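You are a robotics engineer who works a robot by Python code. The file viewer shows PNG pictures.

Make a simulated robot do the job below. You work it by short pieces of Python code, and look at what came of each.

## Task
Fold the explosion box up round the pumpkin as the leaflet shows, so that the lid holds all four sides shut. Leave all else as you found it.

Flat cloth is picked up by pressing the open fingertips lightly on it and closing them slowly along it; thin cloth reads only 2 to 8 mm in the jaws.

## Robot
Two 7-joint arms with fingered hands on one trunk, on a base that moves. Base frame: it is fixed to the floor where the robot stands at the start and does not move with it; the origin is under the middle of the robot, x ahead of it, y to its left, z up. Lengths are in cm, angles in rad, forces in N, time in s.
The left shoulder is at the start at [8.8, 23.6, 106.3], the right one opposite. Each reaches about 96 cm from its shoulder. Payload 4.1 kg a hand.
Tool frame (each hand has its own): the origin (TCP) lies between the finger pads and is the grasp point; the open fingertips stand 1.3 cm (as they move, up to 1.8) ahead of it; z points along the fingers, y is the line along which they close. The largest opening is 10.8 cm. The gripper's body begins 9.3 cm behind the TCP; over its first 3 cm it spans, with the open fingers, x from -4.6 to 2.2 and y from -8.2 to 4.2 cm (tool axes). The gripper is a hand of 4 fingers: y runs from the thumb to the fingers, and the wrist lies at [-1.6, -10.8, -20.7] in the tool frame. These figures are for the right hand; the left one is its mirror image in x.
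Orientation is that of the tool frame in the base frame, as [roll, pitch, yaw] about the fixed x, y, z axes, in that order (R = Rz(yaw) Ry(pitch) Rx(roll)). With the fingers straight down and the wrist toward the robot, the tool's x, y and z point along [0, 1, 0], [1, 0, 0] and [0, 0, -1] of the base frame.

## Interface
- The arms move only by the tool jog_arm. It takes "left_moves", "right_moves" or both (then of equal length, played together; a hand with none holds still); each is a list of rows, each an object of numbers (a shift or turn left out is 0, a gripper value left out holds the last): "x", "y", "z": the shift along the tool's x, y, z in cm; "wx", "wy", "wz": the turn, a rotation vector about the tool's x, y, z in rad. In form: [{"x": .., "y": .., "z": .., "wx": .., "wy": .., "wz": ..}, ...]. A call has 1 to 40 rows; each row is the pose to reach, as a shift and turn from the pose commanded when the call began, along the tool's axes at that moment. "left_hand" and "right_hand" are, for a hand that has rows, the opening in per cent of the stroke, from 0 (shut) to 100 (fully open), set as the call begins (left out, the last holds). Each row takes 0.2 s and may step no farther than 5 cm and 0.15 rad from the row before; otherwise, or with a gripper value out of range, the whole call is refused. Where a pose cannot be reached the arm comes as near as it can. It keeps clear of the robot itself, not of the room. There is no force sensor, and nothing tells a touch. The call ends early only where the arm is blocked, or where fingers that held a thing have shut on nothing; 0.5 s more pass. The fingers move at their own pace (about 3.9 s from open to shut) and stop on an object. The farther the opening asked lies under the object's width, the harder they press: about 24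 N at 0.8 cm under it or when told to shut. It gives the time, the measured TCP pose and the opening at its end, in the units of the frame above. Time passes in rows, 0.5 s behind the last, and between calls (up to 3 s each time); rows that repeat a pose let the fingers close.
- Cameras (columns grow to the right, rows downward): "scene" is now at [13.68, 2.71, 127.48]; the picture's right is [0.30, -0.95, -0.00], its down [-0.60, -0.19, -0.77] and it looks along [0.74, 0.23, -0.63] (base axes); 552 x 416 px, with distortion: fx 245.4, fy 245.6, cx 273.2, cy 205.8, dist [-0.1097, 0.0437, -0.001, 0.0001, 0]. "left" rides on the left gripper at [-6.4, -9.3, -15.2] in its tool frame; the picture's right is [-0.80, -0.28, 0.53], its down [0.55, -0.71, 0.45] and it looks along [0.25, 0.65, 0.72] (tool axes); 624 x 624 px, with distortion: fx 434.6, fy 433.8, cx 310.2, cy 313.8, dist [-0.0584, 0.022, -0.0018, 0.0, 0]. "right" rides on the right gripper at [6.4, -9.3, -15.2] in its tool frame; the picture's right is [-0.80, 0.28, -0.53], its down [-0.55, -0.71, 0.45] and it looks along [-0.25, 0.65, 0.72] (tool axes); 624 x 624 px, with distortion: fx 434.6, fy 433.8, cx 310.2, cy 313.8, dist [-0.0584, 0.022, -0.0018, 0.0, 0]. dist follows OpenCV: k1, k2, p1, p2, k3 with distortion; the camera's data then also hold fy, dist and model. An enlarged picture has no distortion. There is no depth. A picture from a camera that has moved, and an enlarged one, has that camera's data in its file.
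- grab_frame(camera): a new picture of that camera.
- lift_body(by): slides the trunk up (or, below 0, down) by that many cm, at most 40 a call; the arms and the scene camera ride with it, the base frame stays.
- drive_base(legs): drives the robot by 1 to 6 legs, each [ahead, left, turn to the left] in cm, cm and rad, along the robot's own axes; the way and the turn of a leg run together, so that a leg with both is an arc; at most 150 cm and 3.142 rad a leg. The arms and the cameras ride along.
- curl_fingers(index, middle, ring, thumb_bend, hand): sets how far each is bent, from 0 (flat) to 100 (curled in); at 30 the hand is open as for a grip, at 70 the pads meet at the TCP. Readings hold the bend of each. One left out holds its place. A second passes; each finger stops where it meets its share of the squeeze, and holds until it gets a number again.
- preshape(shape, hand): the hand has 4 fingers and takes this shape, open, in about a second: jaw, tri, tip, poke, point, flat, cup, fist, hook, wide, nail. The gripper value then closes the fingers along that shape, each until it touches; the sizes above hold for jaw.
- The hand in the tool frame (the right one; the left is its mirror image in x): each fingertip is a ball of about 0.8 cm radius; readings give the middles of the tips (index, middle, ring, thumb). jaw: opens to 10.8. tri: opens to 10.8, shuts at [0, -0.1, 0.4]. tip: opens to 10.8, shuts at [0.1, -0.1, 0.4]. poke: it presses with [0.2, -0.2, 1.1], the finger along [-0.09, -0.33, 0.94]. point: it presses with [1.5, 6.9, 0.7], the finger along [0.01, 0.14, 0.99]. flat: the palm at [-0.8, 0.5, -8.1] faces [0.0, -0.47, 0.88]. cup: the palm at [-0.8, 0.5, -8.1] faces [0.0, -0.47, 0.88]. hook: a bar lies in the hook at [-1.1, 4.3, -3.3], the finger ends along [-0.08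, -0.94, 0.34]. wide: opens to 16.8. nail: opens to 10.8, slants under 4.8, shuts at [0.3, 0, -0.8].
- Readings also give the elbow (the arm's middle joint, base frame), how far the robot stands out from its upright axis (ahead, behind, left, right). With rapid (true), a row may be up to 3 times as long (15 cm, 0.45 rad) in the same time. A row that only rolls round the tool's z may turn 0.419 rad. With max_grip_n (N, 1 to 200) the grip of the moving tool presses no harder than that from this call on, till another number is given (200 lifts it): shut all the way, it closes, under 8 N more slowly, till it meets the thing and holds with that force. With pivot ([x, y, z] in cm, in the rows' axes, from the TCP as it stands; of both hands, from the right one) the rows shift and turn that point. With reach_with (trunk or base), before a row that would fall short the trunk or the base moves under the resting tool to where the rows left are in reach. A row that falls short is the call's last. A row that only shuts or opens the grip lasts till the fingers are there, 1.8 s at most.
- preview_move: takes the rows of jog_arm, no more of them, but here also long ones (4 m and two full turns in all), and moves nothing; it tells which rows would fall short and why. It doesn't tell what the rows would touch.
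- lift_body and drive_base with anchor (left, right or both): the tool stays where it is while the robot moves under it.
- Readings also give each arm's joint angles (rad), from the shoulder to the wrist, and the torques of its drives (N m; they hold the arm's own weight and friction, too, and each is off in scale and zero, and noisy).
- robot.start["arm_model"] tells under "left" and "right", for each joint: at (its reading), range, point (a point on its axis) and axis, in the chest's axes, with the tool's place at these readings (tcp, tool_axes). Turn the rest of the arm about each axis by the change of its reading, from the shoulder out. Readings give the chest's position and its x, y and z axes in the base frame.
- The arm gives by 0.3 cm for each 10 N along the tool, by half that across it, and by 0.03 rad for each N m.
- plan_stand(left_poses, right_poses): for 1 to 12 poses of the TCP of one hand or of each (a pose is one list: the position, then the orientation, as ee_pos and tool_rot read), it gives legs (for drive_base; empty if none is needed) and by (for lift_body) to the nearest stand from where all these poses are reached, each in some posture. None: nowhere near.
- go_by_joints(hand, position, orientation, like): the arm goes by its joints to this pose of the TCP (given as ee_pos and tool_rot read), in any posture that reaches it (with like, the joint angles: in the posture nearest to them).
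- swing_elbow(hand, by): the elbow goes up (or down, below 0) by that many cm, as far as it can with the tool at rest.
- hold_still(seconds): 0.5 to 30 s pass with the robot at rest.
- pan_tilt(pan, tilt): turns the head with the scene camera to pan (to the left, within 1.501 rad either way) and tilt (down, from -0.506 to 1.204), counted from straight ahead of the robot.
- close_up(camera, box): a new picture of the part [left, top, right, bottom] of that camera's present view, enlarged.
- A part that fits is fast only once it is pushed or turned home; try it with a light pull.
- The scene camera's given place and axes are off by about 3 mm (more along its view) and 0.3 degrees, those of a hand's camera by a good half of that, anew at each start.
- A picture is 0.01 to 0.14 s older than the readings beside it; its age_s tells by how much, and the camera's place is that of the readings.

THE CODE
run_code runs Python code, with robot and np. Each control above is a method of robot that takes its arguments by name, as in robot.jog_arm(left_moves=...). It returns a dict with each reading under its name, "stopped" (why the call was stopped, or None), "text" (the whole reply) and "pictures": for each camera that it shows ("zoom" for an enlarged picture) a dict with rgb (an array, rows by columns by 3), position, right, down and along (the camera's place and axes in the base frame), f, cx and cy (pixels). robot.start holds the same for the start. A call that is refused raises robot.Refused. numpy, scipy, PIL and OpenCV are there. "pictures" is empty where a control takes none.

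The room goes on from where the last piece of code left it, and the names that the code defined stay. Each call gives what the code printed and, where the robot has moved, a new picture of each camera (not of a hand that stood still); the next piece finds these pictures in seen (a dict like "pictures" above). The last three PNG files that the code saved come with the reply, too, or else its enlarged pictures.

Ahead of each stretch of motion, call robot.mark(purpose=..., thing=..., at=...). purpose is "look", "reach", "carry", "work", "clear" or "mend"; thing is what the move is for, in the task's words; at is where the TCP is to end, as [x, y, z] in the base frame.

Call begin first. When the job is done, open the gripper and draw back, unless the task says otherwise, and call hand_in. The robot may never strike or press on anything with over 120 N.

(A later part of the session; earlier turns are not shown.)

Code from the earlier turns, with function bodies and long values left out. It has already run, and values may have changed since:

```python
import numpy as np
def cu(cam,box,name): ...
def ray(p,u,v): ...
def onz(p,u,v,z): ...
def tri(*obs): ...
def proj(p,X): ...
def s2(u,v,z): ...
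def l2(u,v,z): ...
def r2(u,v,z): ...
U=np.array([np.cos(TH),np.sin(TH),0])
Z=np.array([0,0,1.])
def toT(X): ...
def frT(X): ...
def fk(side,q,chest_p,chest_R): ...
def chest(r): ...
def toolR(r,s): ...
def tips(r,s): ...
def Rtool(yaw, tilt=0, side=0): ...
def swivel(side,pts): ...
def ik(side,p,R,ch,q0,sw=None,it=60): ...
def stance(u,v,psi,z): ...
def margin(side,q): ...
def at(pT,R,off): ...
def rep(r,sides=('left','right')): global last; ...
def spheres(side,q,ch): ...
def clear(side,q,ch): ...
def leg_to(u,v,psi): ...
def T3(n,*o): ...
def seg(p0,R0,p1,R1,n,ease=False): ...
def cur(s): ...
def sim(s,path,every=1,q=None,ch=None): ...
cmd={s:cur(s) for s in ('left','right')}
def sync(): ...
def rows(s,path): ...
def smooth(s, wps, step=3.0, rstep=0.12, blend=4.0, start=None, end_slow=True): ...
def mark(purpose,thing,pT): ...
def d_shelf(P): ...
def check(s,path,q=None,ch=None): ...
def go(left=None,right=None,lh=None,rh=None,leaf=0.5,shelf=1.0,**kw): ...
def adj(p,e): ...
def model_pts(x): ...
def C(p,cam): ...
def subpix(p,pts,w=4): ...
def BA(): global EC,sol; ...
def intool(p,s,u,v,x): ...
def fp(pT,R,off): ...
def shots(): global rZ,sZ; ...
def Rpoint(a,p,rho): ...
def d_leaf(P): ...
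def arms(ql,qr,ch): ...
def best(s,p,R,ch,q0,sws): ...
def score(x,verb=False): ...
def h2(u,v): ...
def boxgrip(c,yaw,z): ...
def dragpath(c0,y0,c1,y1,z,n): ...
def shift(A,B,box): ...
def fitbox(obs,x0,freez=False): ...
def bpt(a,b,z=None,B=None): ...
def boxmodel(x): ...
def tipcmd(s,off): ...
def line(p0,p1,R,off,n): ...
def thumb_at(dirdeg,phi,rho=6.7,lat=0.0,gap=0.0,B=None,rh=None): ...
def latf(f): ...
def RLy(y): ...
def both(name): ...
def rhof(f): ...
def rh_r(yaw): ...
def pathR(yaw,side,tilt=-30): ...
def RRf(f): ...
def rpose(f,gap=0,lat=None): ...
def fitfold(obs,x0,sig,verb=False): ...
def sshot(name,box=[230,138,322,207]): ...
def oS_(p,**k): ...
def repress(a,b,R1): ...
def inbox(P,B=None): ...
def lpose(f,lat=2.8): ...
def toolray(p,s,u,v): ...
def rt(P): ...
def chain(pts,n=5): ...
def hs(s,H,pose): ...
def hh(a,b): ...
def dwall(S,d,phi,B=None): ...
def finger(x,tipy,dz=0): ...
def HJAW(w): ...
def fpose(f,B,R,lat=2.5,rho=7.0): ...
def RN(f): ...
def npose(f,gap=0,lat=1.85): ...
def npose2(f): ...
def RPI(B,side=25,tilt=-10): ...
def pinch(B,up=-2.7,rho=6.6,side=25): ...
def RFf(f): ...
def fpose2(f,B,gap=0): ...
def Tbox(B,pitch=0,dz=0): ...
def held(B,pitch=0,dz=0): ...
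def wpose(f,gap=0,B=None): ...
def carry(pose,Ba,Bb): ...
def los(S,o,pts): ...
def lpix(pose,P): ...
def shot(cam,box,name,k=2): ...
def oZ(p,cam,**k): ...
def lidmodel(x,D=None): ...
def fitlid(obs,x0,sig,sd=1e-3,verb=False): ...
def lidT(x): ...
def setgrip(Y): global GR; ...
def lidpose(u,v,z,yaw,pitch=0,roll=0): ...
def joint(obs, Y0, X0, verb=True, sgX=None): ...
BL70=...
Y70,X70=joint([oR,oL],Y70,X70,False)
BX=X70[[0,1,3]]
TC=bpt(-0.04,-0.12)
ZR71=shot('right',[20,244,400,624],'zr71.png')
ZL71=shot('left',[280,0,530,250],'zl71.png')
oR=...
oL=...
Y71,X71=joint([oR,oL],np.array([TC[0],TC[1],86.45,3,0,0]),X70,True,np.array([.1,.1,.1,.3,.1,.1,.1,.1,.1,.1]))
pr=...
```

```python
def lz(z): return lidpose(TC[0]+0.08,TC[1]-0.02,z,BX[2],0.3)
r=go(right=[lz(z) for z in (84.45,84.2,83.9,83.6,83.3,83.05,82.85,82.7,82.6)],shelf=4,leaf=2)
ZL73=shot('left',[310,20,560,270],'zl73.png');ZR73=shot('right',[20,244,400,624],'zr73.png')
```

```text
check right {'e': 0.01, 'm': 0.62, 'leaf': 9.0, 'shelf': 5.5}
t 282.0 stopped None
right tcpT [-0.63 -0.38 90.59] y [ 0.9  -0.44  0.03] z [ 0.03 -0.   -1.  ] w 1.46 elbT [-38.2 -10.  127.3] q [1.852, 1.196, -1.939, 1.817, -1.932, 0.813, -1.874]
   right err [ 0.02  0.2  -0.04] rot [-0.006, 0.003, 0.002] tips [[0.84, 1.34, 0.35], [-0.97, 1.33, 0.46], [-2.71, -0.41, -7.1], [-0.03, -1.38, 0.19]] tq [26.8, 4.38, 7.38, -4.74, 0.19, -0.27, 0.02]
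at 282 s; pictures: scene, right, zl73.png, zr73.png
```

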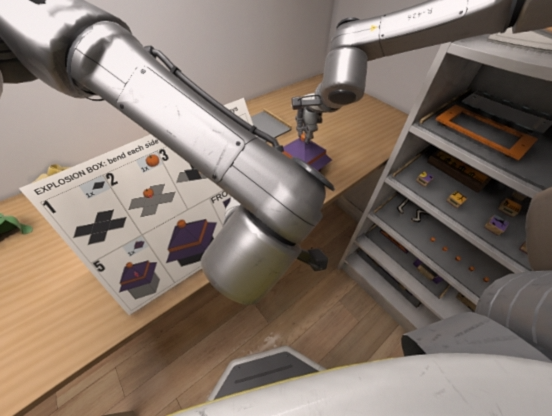

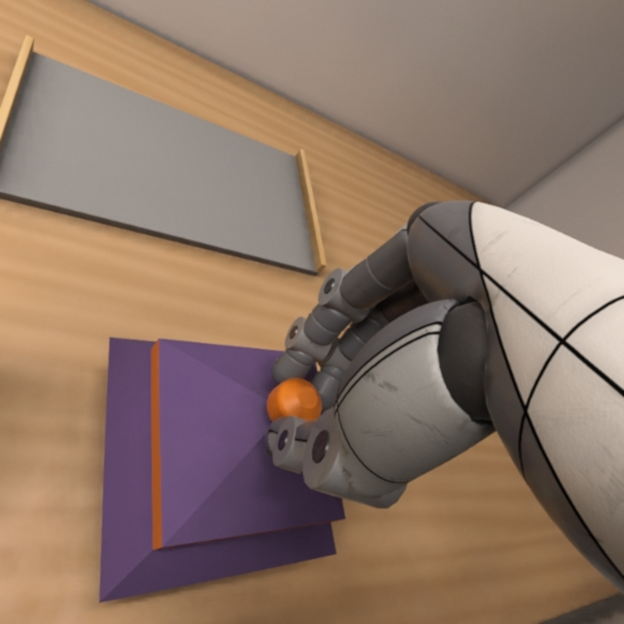

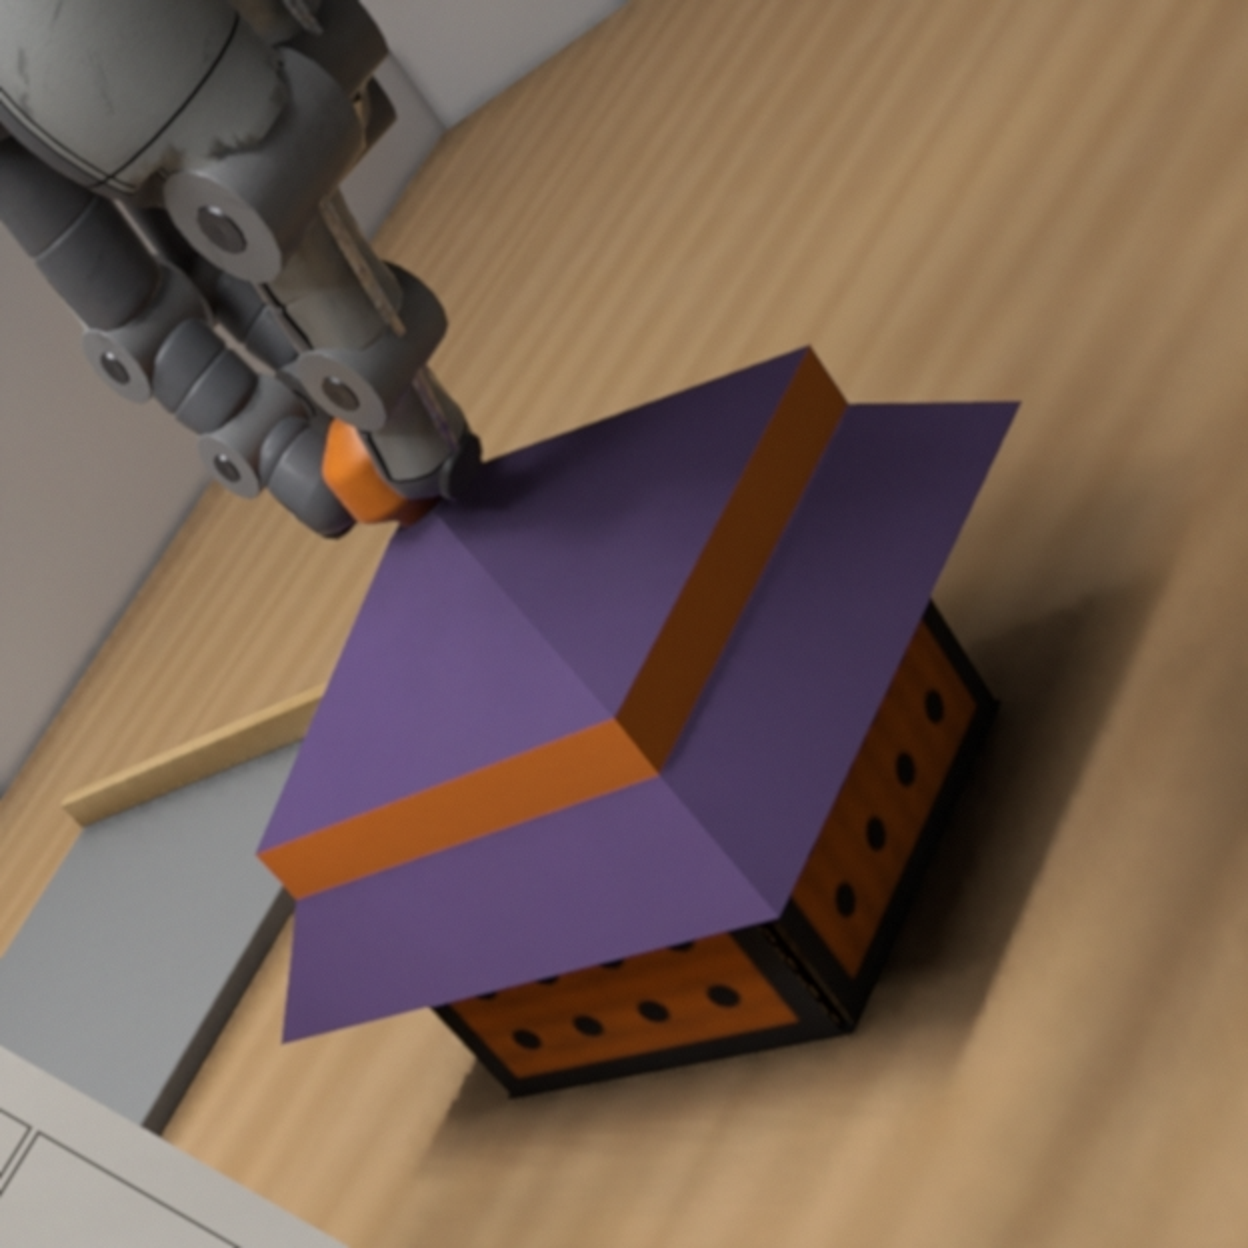

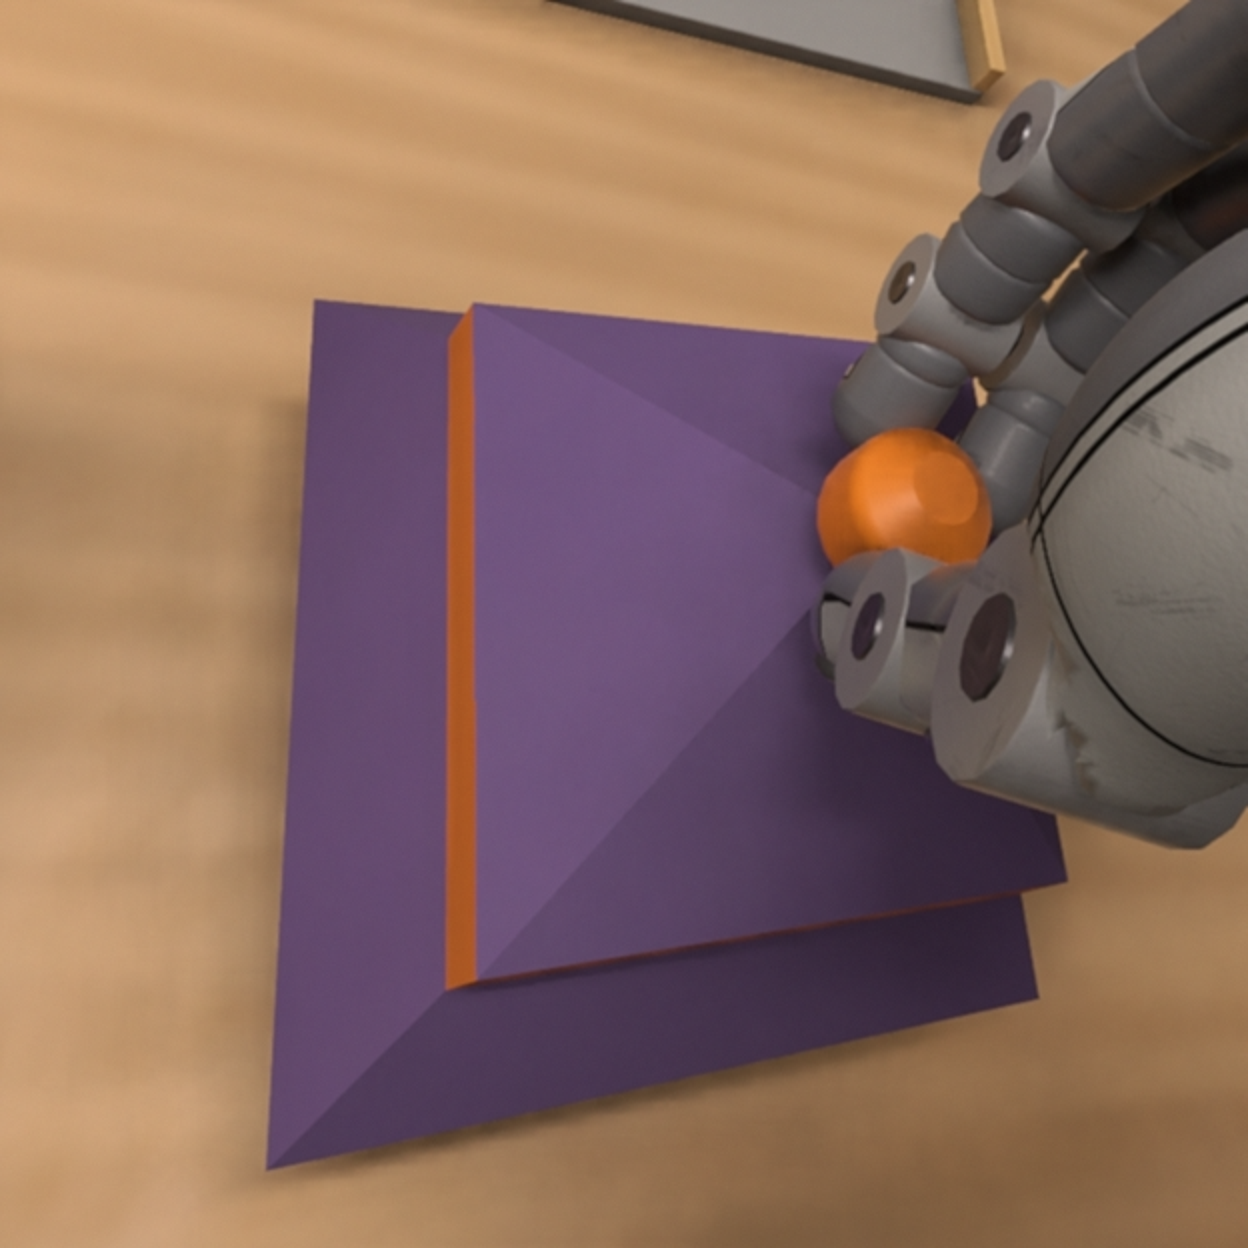

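```python
r=go(right=[lz(z) for z in (82.5,82.35,82.2,82.1,82.1,82.1)],shelf=4,leaf=2)
ZL74=shot('left',[310,20,560,270],'zl74.png');ZR74=shot('right',[20,244,400,624],'zr74.png')
```

```text
check right {'e': 0.01, 'm': 0.62, 'leaf': 8.8, 'shelf': 5.5}
t 283.7 stopped None
right tcpT [-0.73 -0.55 90.54] y [ 0.9  -0.44  0.03] z [ 0.03 -0.01 -1.  ] w 1.46 elbT [-38.2  -9.9 127. ] q [1.847, 1.196, -1.937, 1.813, -1.939, 0.81, -1.873]
   right err [-0.08  0.03  0.41] rot [-0.009, 0.001, 0.002] tips [[0.84, 1.34, 0.35], [-0.91, 1.35, 0.4], [-2.71, -0.41, -7.1], [-0.03, -1.47, 0.18]] tq [20.79, 2.92, 4.72, -4.04, 0.2, 0.21, -0.11]
at 284 s; pictures: scene, zl74.png, zr74.png
```

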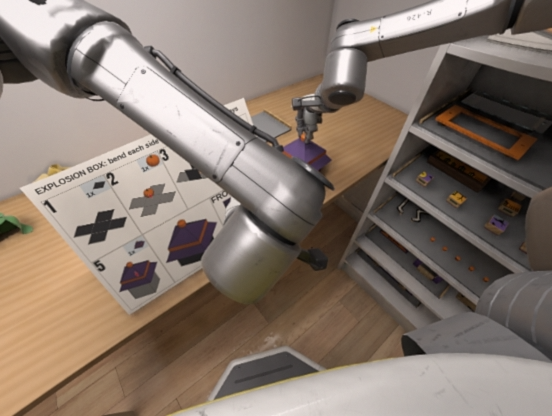

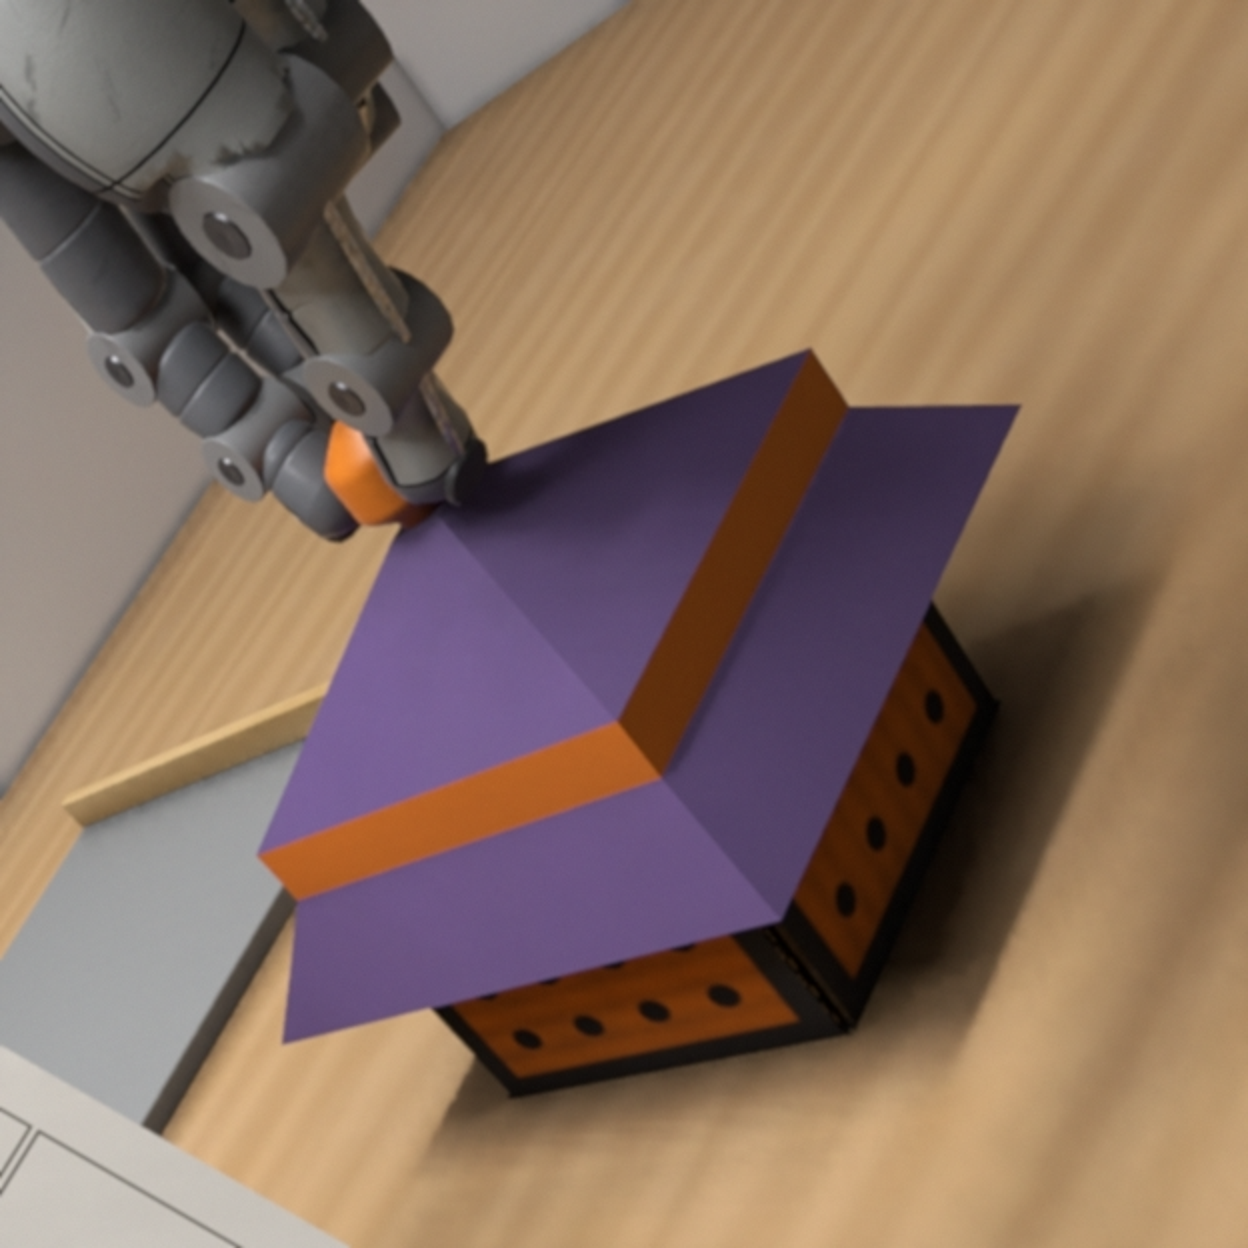

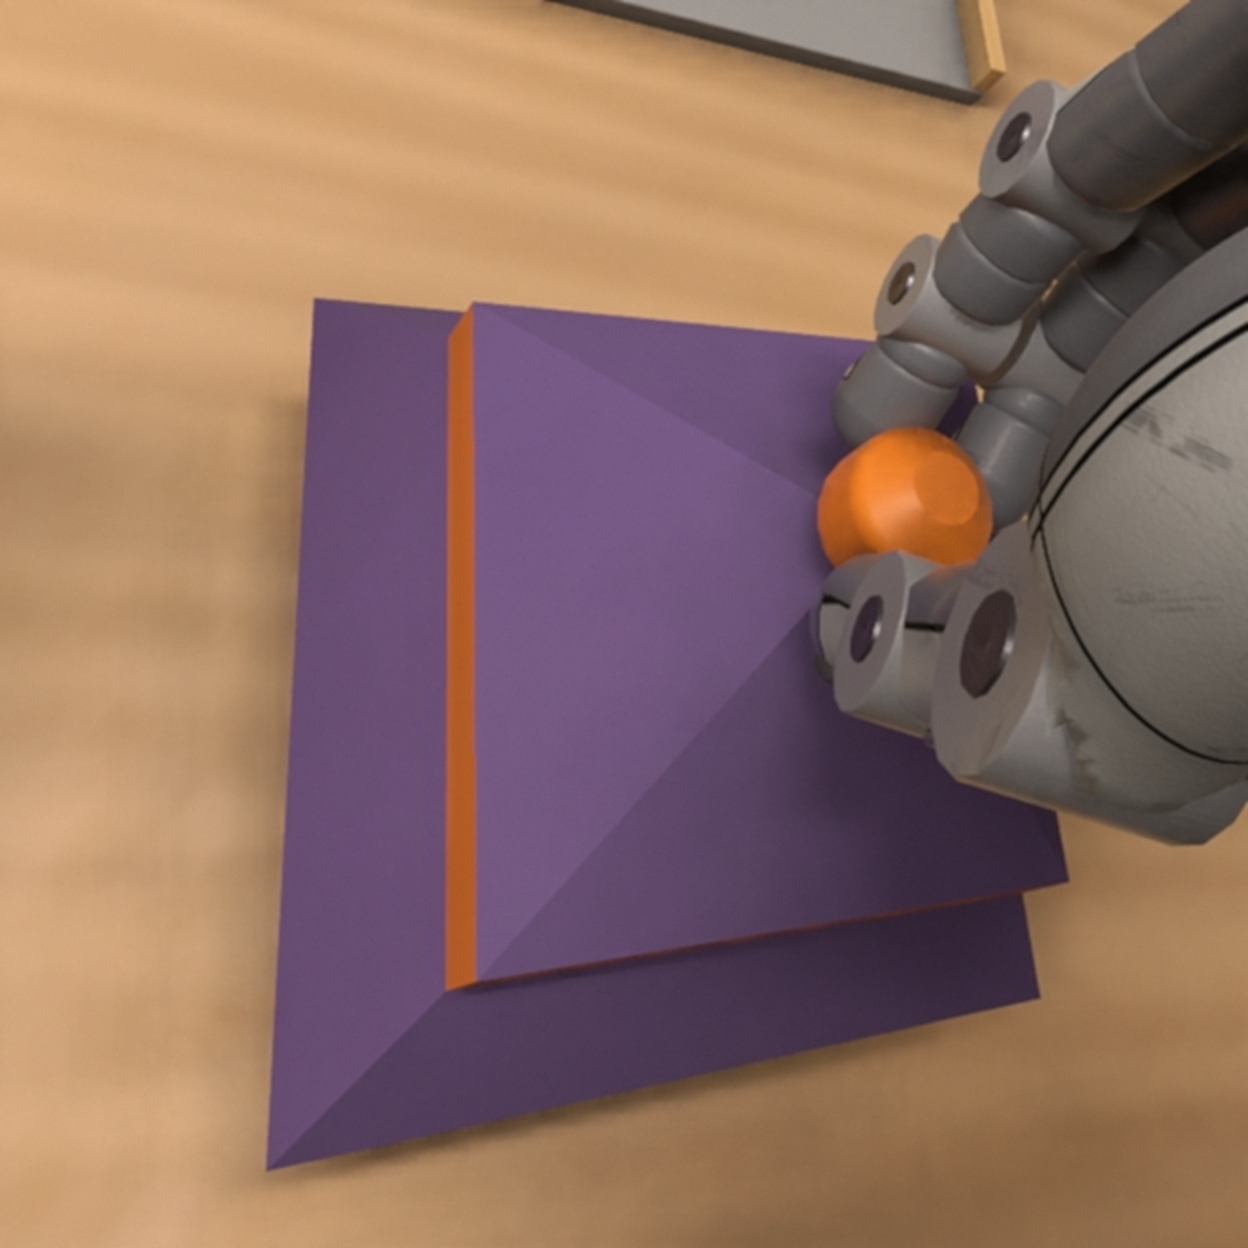

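```python
r=go(right=[lz(z) for z in (82.3,82.55,82.8,82.95,83.0)],shelf=4,leaf=2)
ZL75=shot('left',[310,20,560,270],'zl75.png')
```

```text
check right {'e': 0.01, 'm': 0.63, 'leaf': 8.9, 'shelf': 5.5}
t 285.2 stopped None
right tcpT [-0.76 -0.58 91.17] y [ 0.9  -0.44  0.03] z [ 0.03 -0.01 -1.  ] w 1.46 elbT [-38.3  -9.9 127.3] q [1.857, 1.203, -1.934, 1.815, -1.922, 0.817, -1.888]
   right err [-0.11  0.    0.14] rot [-0.006, 0.002, -0.001] tips [[1.04, 1.35, 0.37], [-0.91, 1.35, 0.4], [-2.71, -0.41, -7.1], [-0.03, -1.47, 0.18]] tq [26.48, 4.58, 7.89, -5.64, 0.28, -0.26, -0.01]
at 285 s; pictures: scene, right, zl75.png
```

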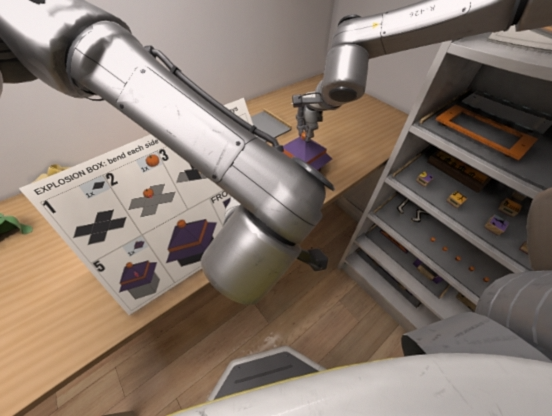

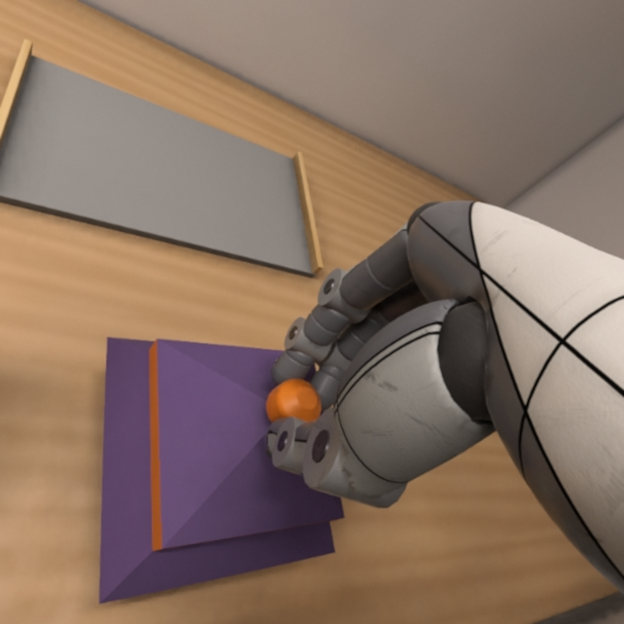

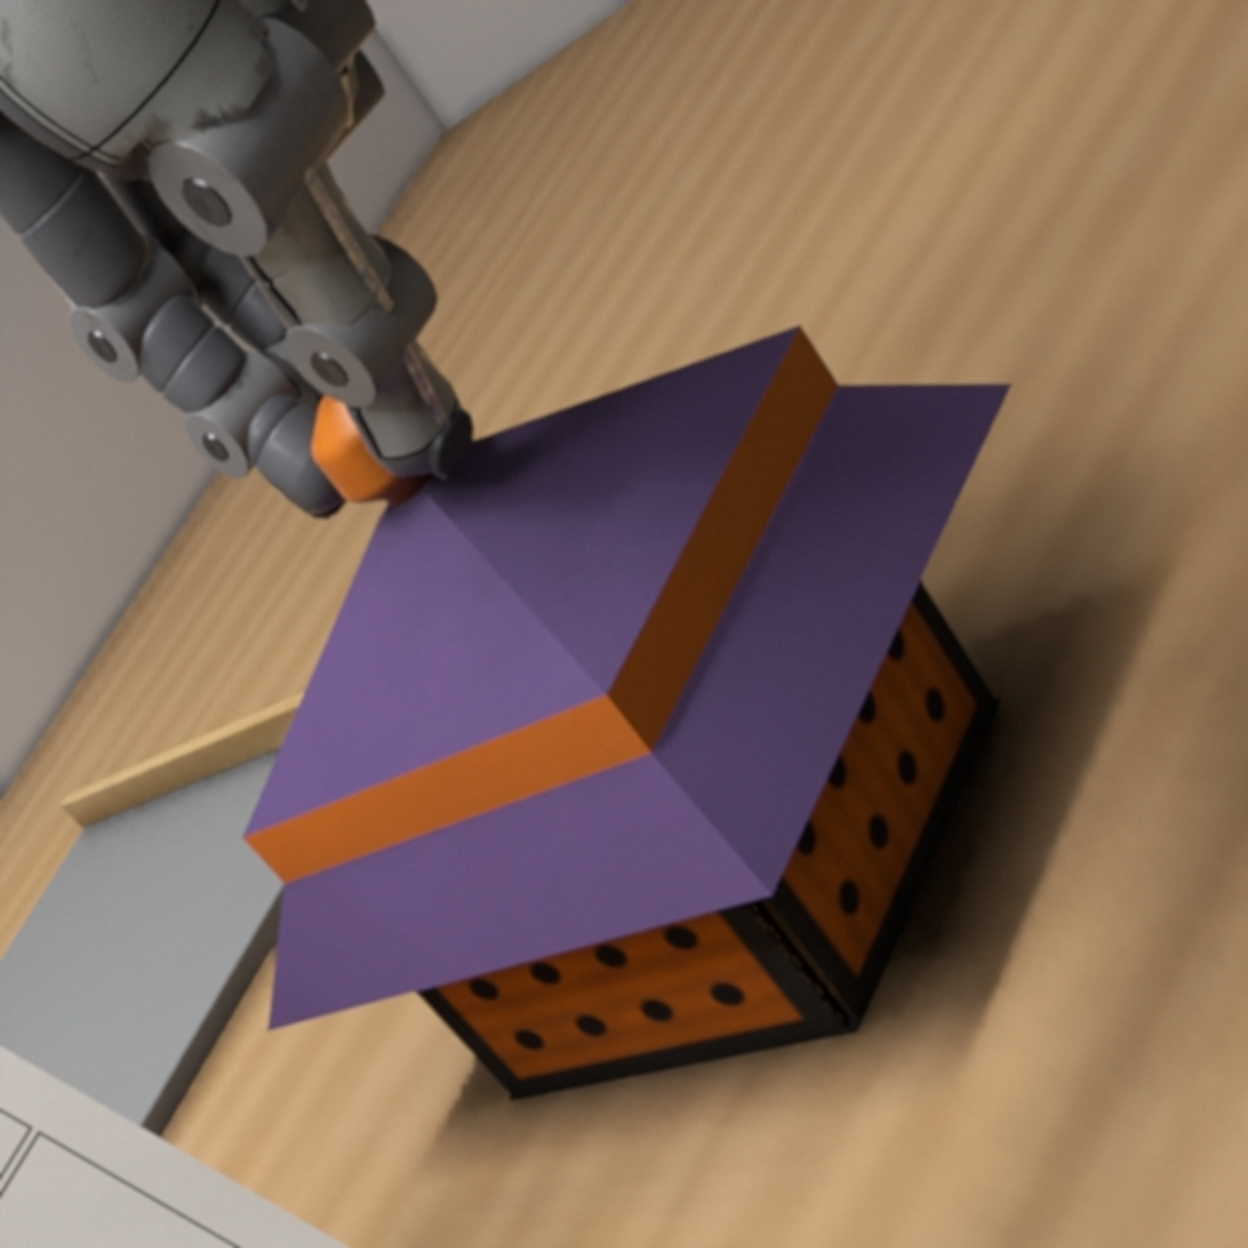

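```python
a=shot('scene',[85,195,245,315],'lf1.png');b=shot('scene',[15,125,215,275],'lf2.png')
```

```text
at 285 s; pictures: lf1.png, lf2.png
```

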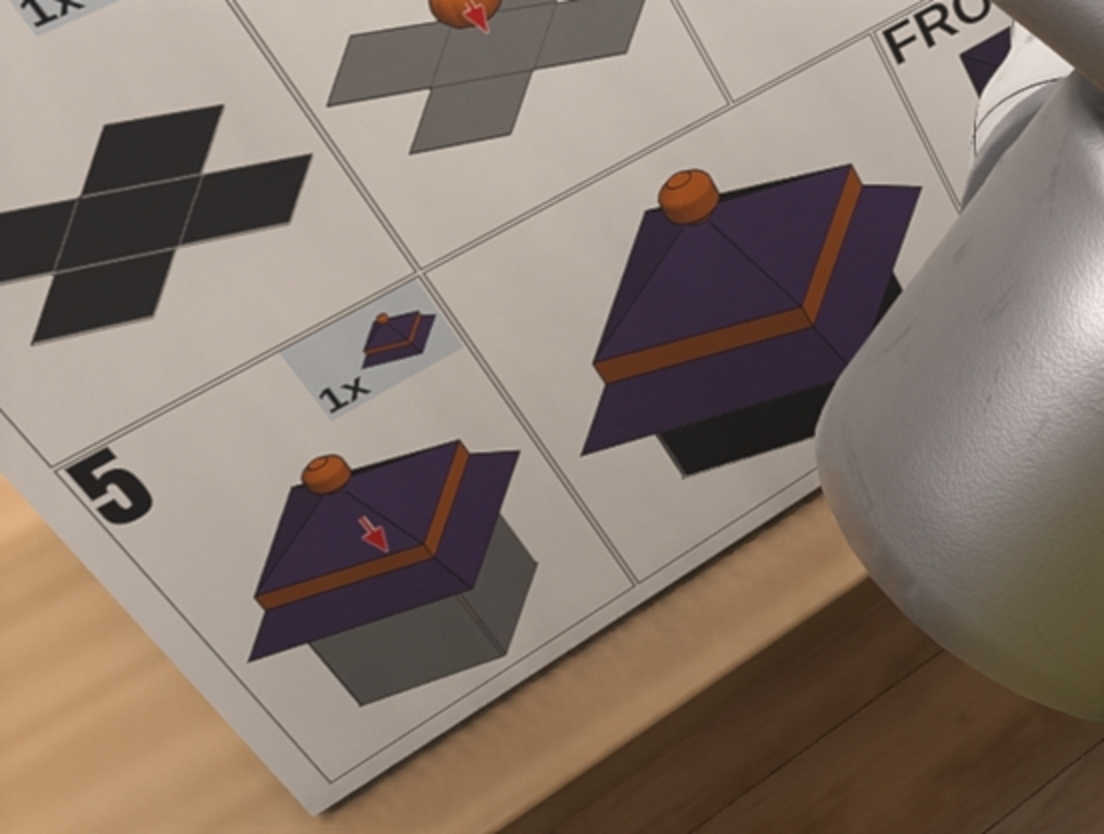

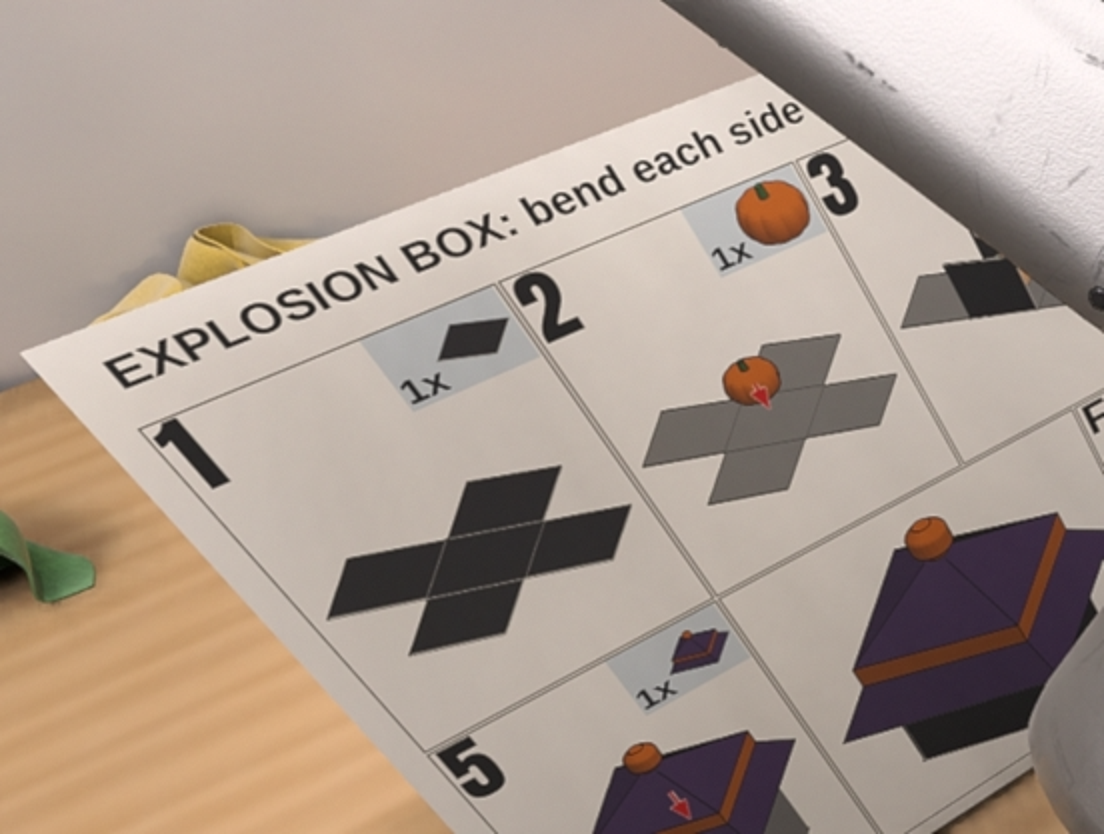

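```python
def lz(z): return lidpose(TC[0]+0.13,TC[1]+0.03,z,BX[2],0.3)
r=go(right=[lz(z) for z in (82.85,82.6,82.35,82.1,81.92,81.85,81.85,81.85)],shelf=4,leaf=2)
ZL76=shot('left',[310,20,560,270],'zl76.png')
```

```text
check right {'e': 0.01, 'm': 0.63, 'leaf': 8.6, 'shelf': 5.4}
t 287.3 stopped None
right tcpT [-0.68 -0.35 90.65] y [ 0.9  -0.44  0.03] z [ 0.03 -0.01 -1.  ] w 1.46 elbT [-37.8 -10.  127.3] q [1.843, 1.19, -1.93, 1.813, -1.941, 0.813, -1.871]
   right err [-0.07  0.18  0.77] rot [-0.01, 0.002, -0.001] tips [[0.93, 1.44, 0.43], [-0.91, 1.35, 0.4], [-2.71, -0.41, -7.1], [-0.01, -1.46, 0.25]] tq [19.86, 1.61, 5.02, -2.44, 0.6, -0.06, -0.14]
at 287 s; pictures: scene, right, zl76.png
```

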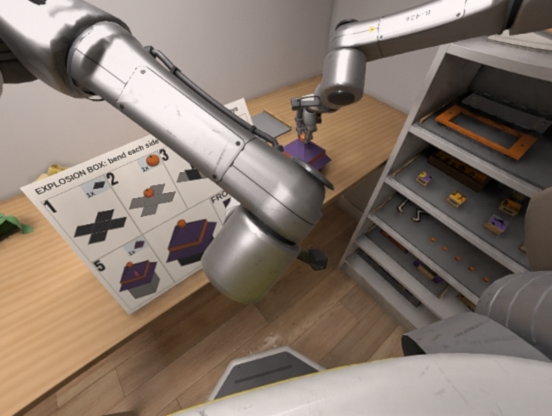

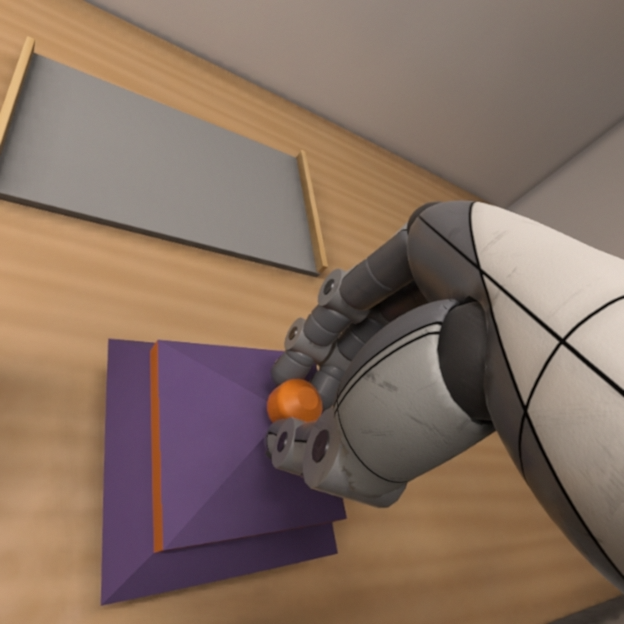

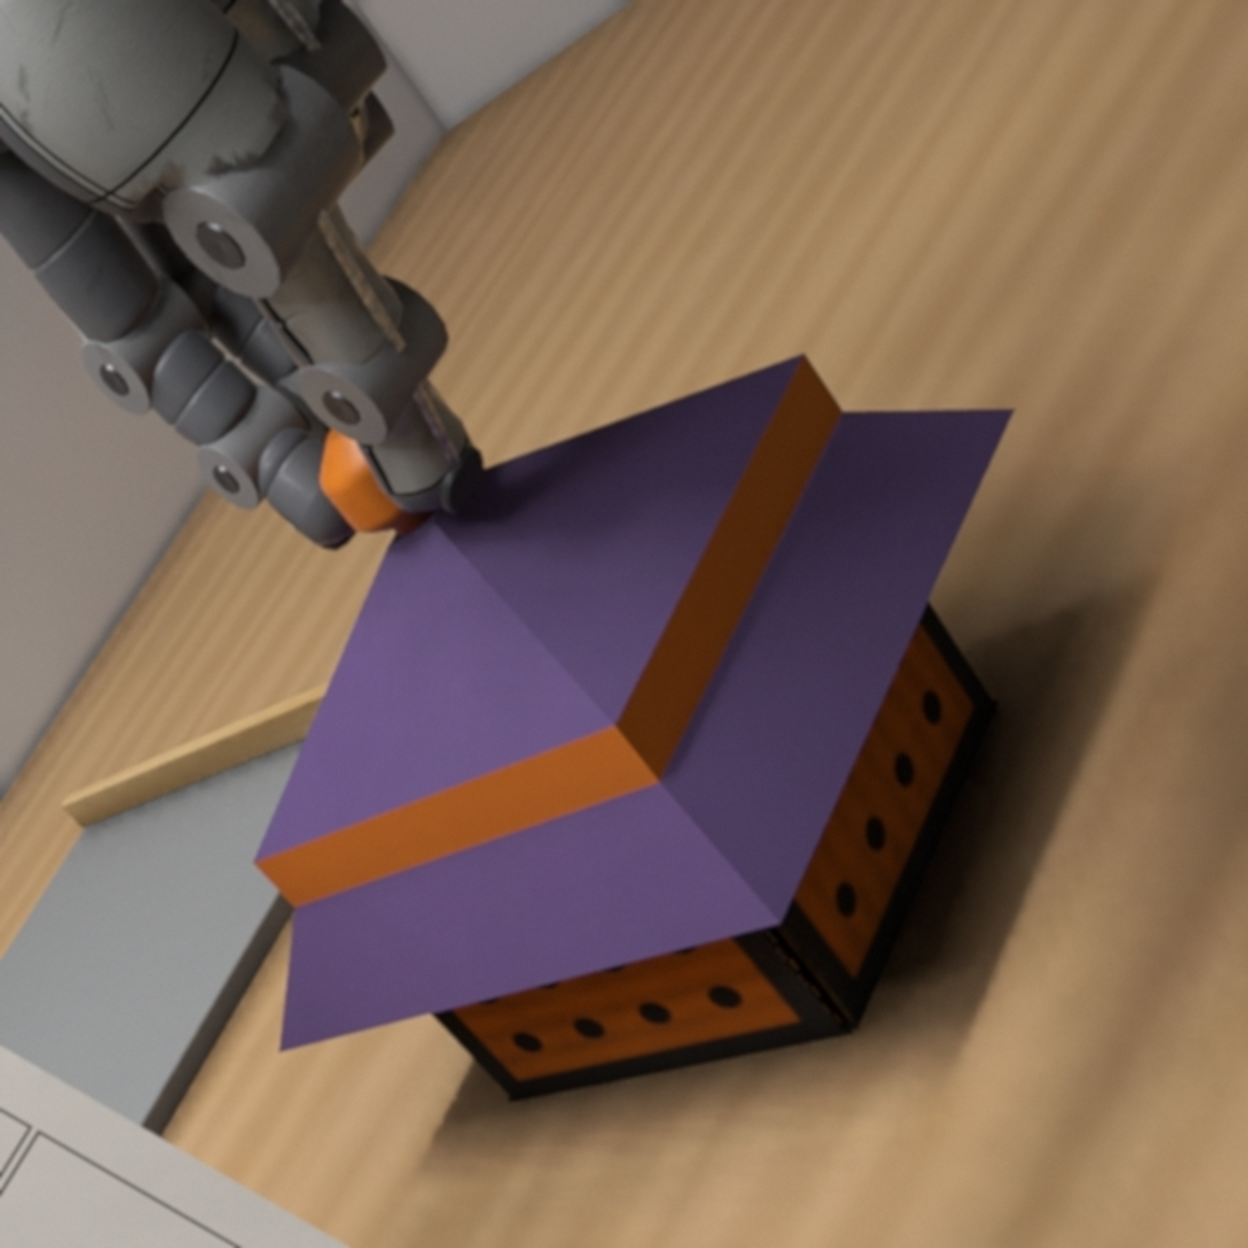

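```python
mark('clear','lid',[7,-3,104])
r=go(right=[lz(z) for z in (82.1,82.35,82.48)],shelf=4,leaf=2)
p0,R0=cmd['right']
pr=[(p0,R0)]*5+smooth('right',[(p0+Z*6,R0),(frT([7,-3,104]),Rtool(-28,0,0))],step=1.5,blend=2.0)
q0,RL0=cmd['left'];pl=[cmd['left']]*2+smooth('left',[(q0-U*2.5+Z*1.5,RL0)],step=0.4)
S=hs('left',HJAW(10.8),pl[-1]);print((d_leaf(S[:,:3])-S[:,3]).min())
assert (d_leaf(S[:,:3])-S[:,3]).min()>3
r=go(left=pl,right=pr,lh=100,rh=100,shelf=4,leaf=2)
r=robot.hold_still(seconds=2);last=r
ZL77=shot('left',[290,30,540,280],'zl77.png');S77=sshot('s77.png',[262,112,354,181])
```

```text
check right {'e': 0.01, 'm': 0.63, 'leaf': 8.7, 'shelf': 5.5}
t 288.4 stopped None
right tcpT [-0.58 -0.35 90.51] y [ 0.9  -0.44  0.03] z [ 0.03 -0.01 -1.  ] w 1.46 elbT [-37.6  -9.8 127.3] q [1.845, 1.19, -1.93, 1.812, -1.932, 0.817, -1.876]
   right err [0.02 0.18 0.  ] rot [-0.006, 0.002, 0.001] tips [[0.96, 1.49, 0.39], [-0.91, 1.35, 0.4], [-2.71, -0.41, -7.1], [-0.01, -1.49, 0.13]] tq [25.6, 3.8, 7.37, -4.34, 0.2, -0.35, 0.04]
8.108071909549727
check left {'e': 0.0, 'm': 0.2, 'leaf': 12.5, 'shelf': 46.7}
check right {'e': 0.02, 'm': 0.63, 'leaf': 8.9, 'shelf': 5.5}
t 294.7 stopped None
left tcpT [-17.42  26.39  92.93] y [ 0.74 -0.61  0.29] z [ 0.32 -0.07 -0.95] w 10.46 elbT [ -5.1  43.7 128.9] q [2.039, 0.283, -1.524, 2.311, -2.121, 1.74, -0.942]
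right tcpT [  6.96  -2.88 104.08] y [ 0.88 -0.47  0.  ] z [ 0.  0. -1.] w 10.45 elbT [-35.6  -7.1 130.4] q [1.958, 1.114, -1.854, 1.426, -1.52, 0.955, -2.327]
   left err [ 0.07  0.02 -0.12] rot [0.0, 0.0, 0.0] tips [[-0.81, 5.92, 0.47], [1.01, 6.09, 0.41], [2.83, 6.16, 0.12], [0.69, -6.11, 0.24]] tq [15.97, 9.23, 6.42, -1.36, -0.17, 0.88, -0.03]
   right err [-0.04  0.12  0.08] rot [-0.002, 0.001, -0.002] tips [[0.97, 6.12, 0.41], [-0.92, 6.29, 0.44], [-2.64, -0.68, -6.02], [-0.65, -6.12, 0.2]] tq [28.36, 5.3, 7.96, -7.0, 0.48, -0.62, 0.04]
at 297 s; pictures: scene, right, left, zl77.png, s77.png
```

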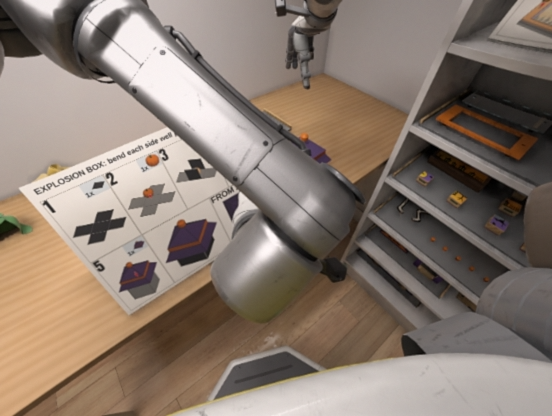

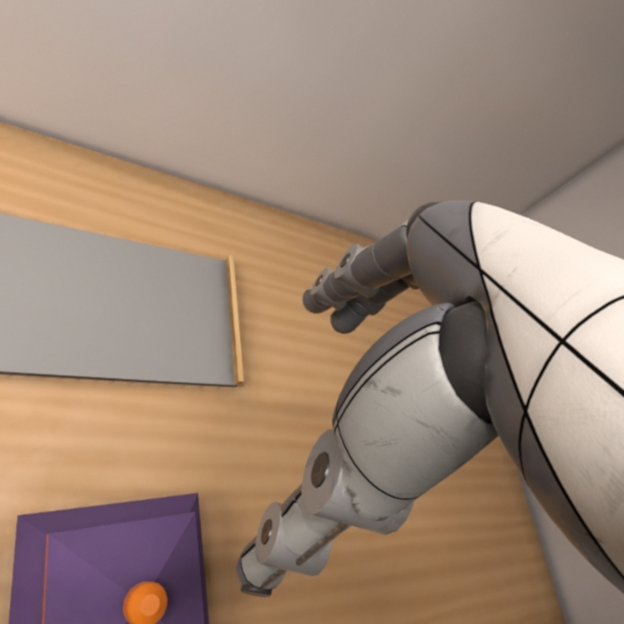

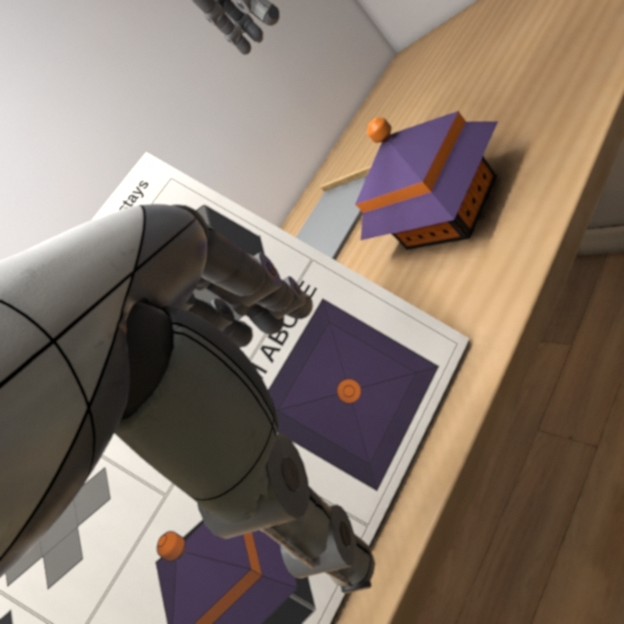

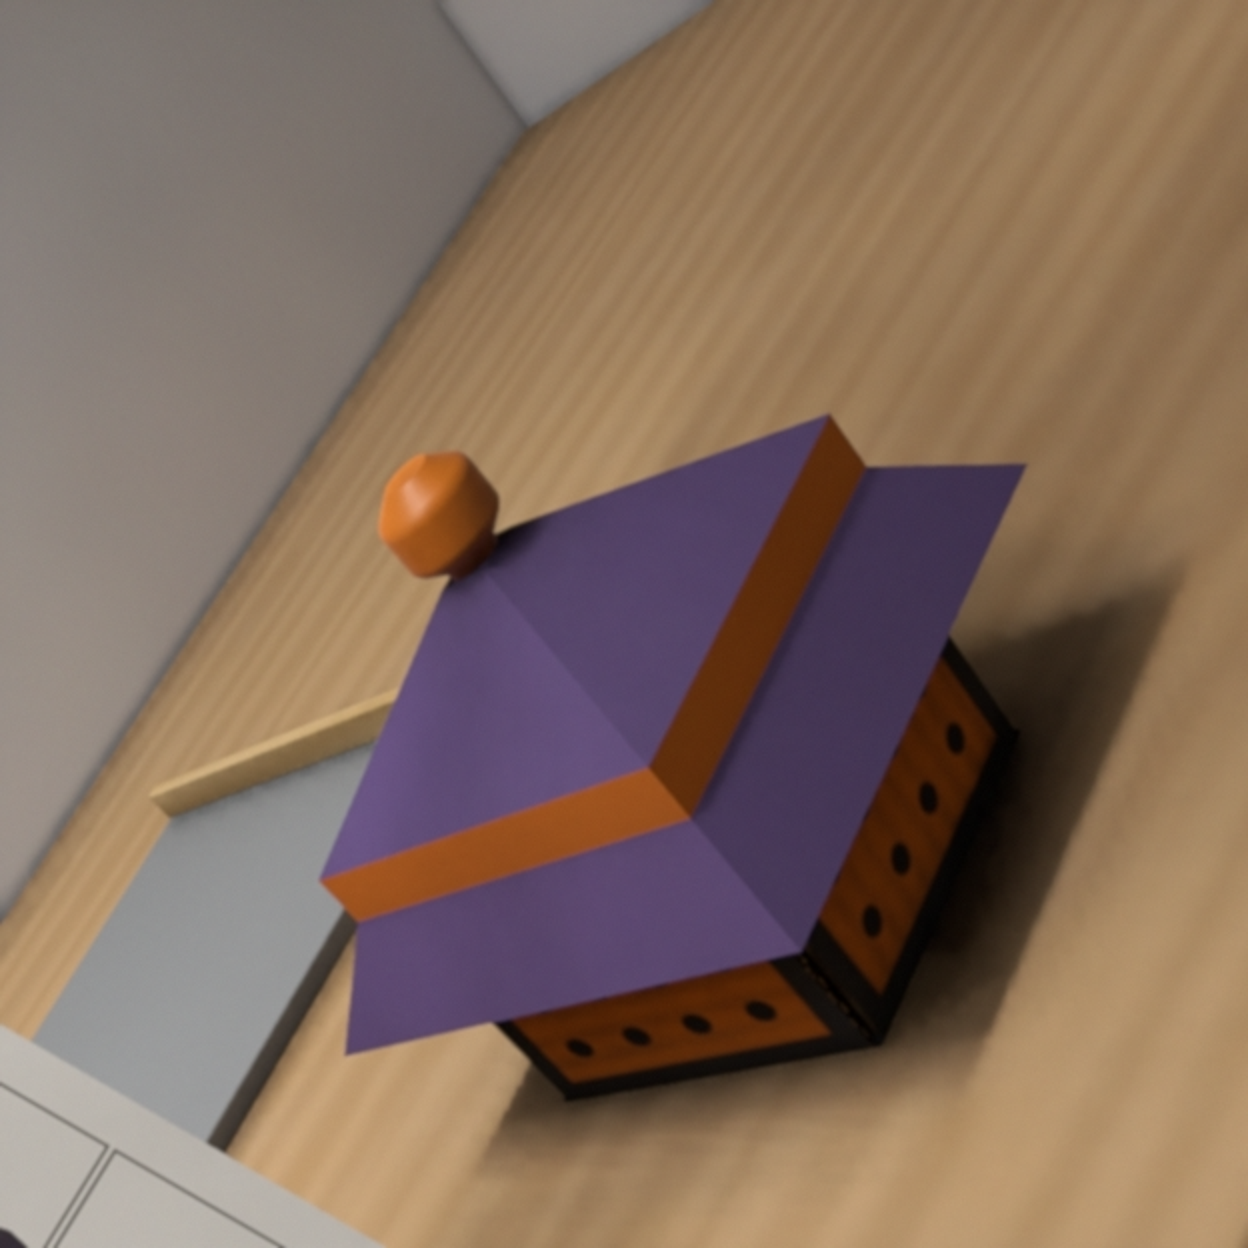

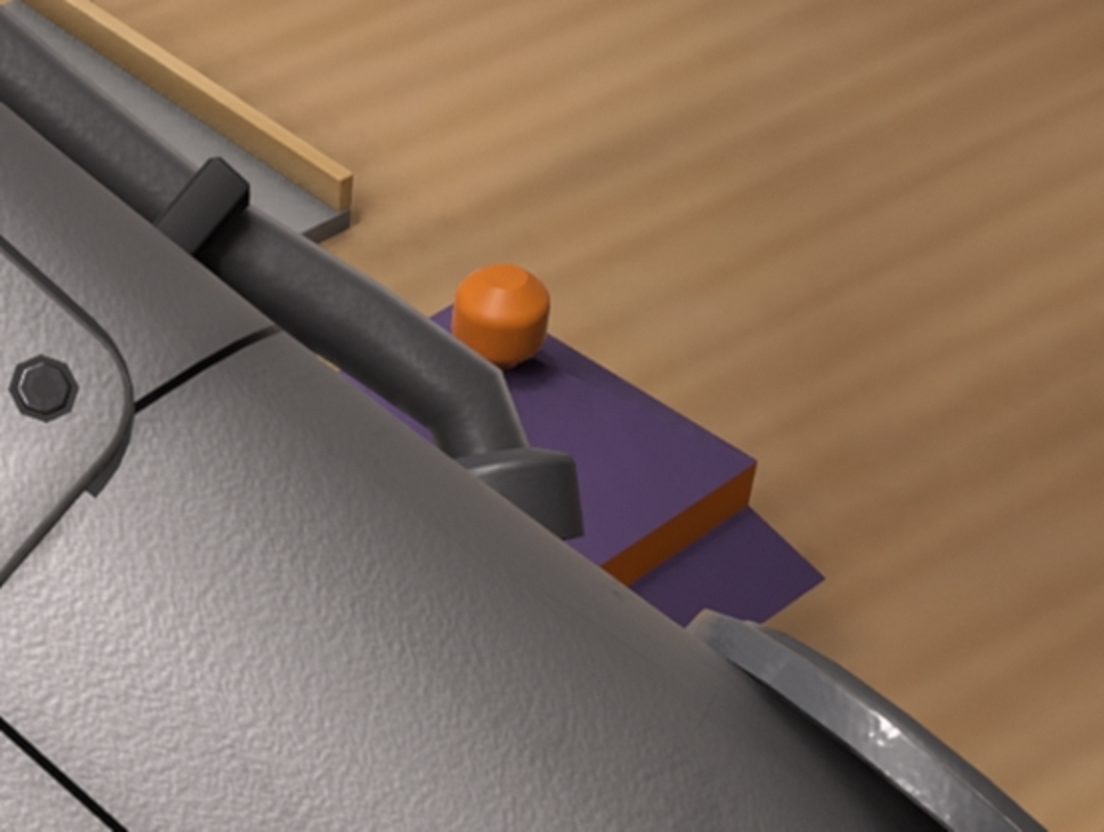

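```python
oL=oZ(ZL77,'left',sFL=(346,1055),sNL=(803,952),sNR=(1027,463),bFL=(358,922),bNL=(692,818),bNR=(866,466),tFL=(321,881),tNL=(649,768),tNR=(829,413),kc=(439,514),ghb=(1019,732),batb=(880,1042),bata=(567,1098))
oR=(C(seen['right'],'right'),dict(sFL=(17,515),sFR=(198,493),kc=(145,603)))
Y77,X77=joint([oR,oL],np.array([TC[0],TC[1],82.55,3,0,0]),np.r_[X71[:6],89.5,89.5,89.5,89.5],False)
print('lid over box centre',(Y77[:2]-X77[:2]).round(2),'skirt above base',round(Y77[2]-X77[2],2))
```

```text
lid [-0.41 -0.17 82.63  4.33  0.18 -0.12] 
box [-0.72  0.01 78.23  4.73  0.02  0.13 89.5  89.5  89.5  89.5 ] 
cam [ 0.03 -0.12 -0.26  0.   -0.   -0.  ] res 0.07
wall tops in lid frame {'moA': [4.04, -3.91, 3.65], 'moB': [3.98, 4.33, 3.69], 'batA': [3.78, 4.52, 3.69], 'batB': [-4.46, 4.47, 3.66], 'ghA': [-4.66, 4.27, 3.66], 'ghB': [-4.6, -3.97, 3.63], 'catA': [-4.4, -4.17, 3.63], 'catB': [3.84, -4.12, 3.65]}
lid over box centre [ 0.31 -0.18] skirt above base 4.39
at 297 s; pictures: none, as the robot has not moved
```

Request:
hand_in()

```text
Handed in.
```

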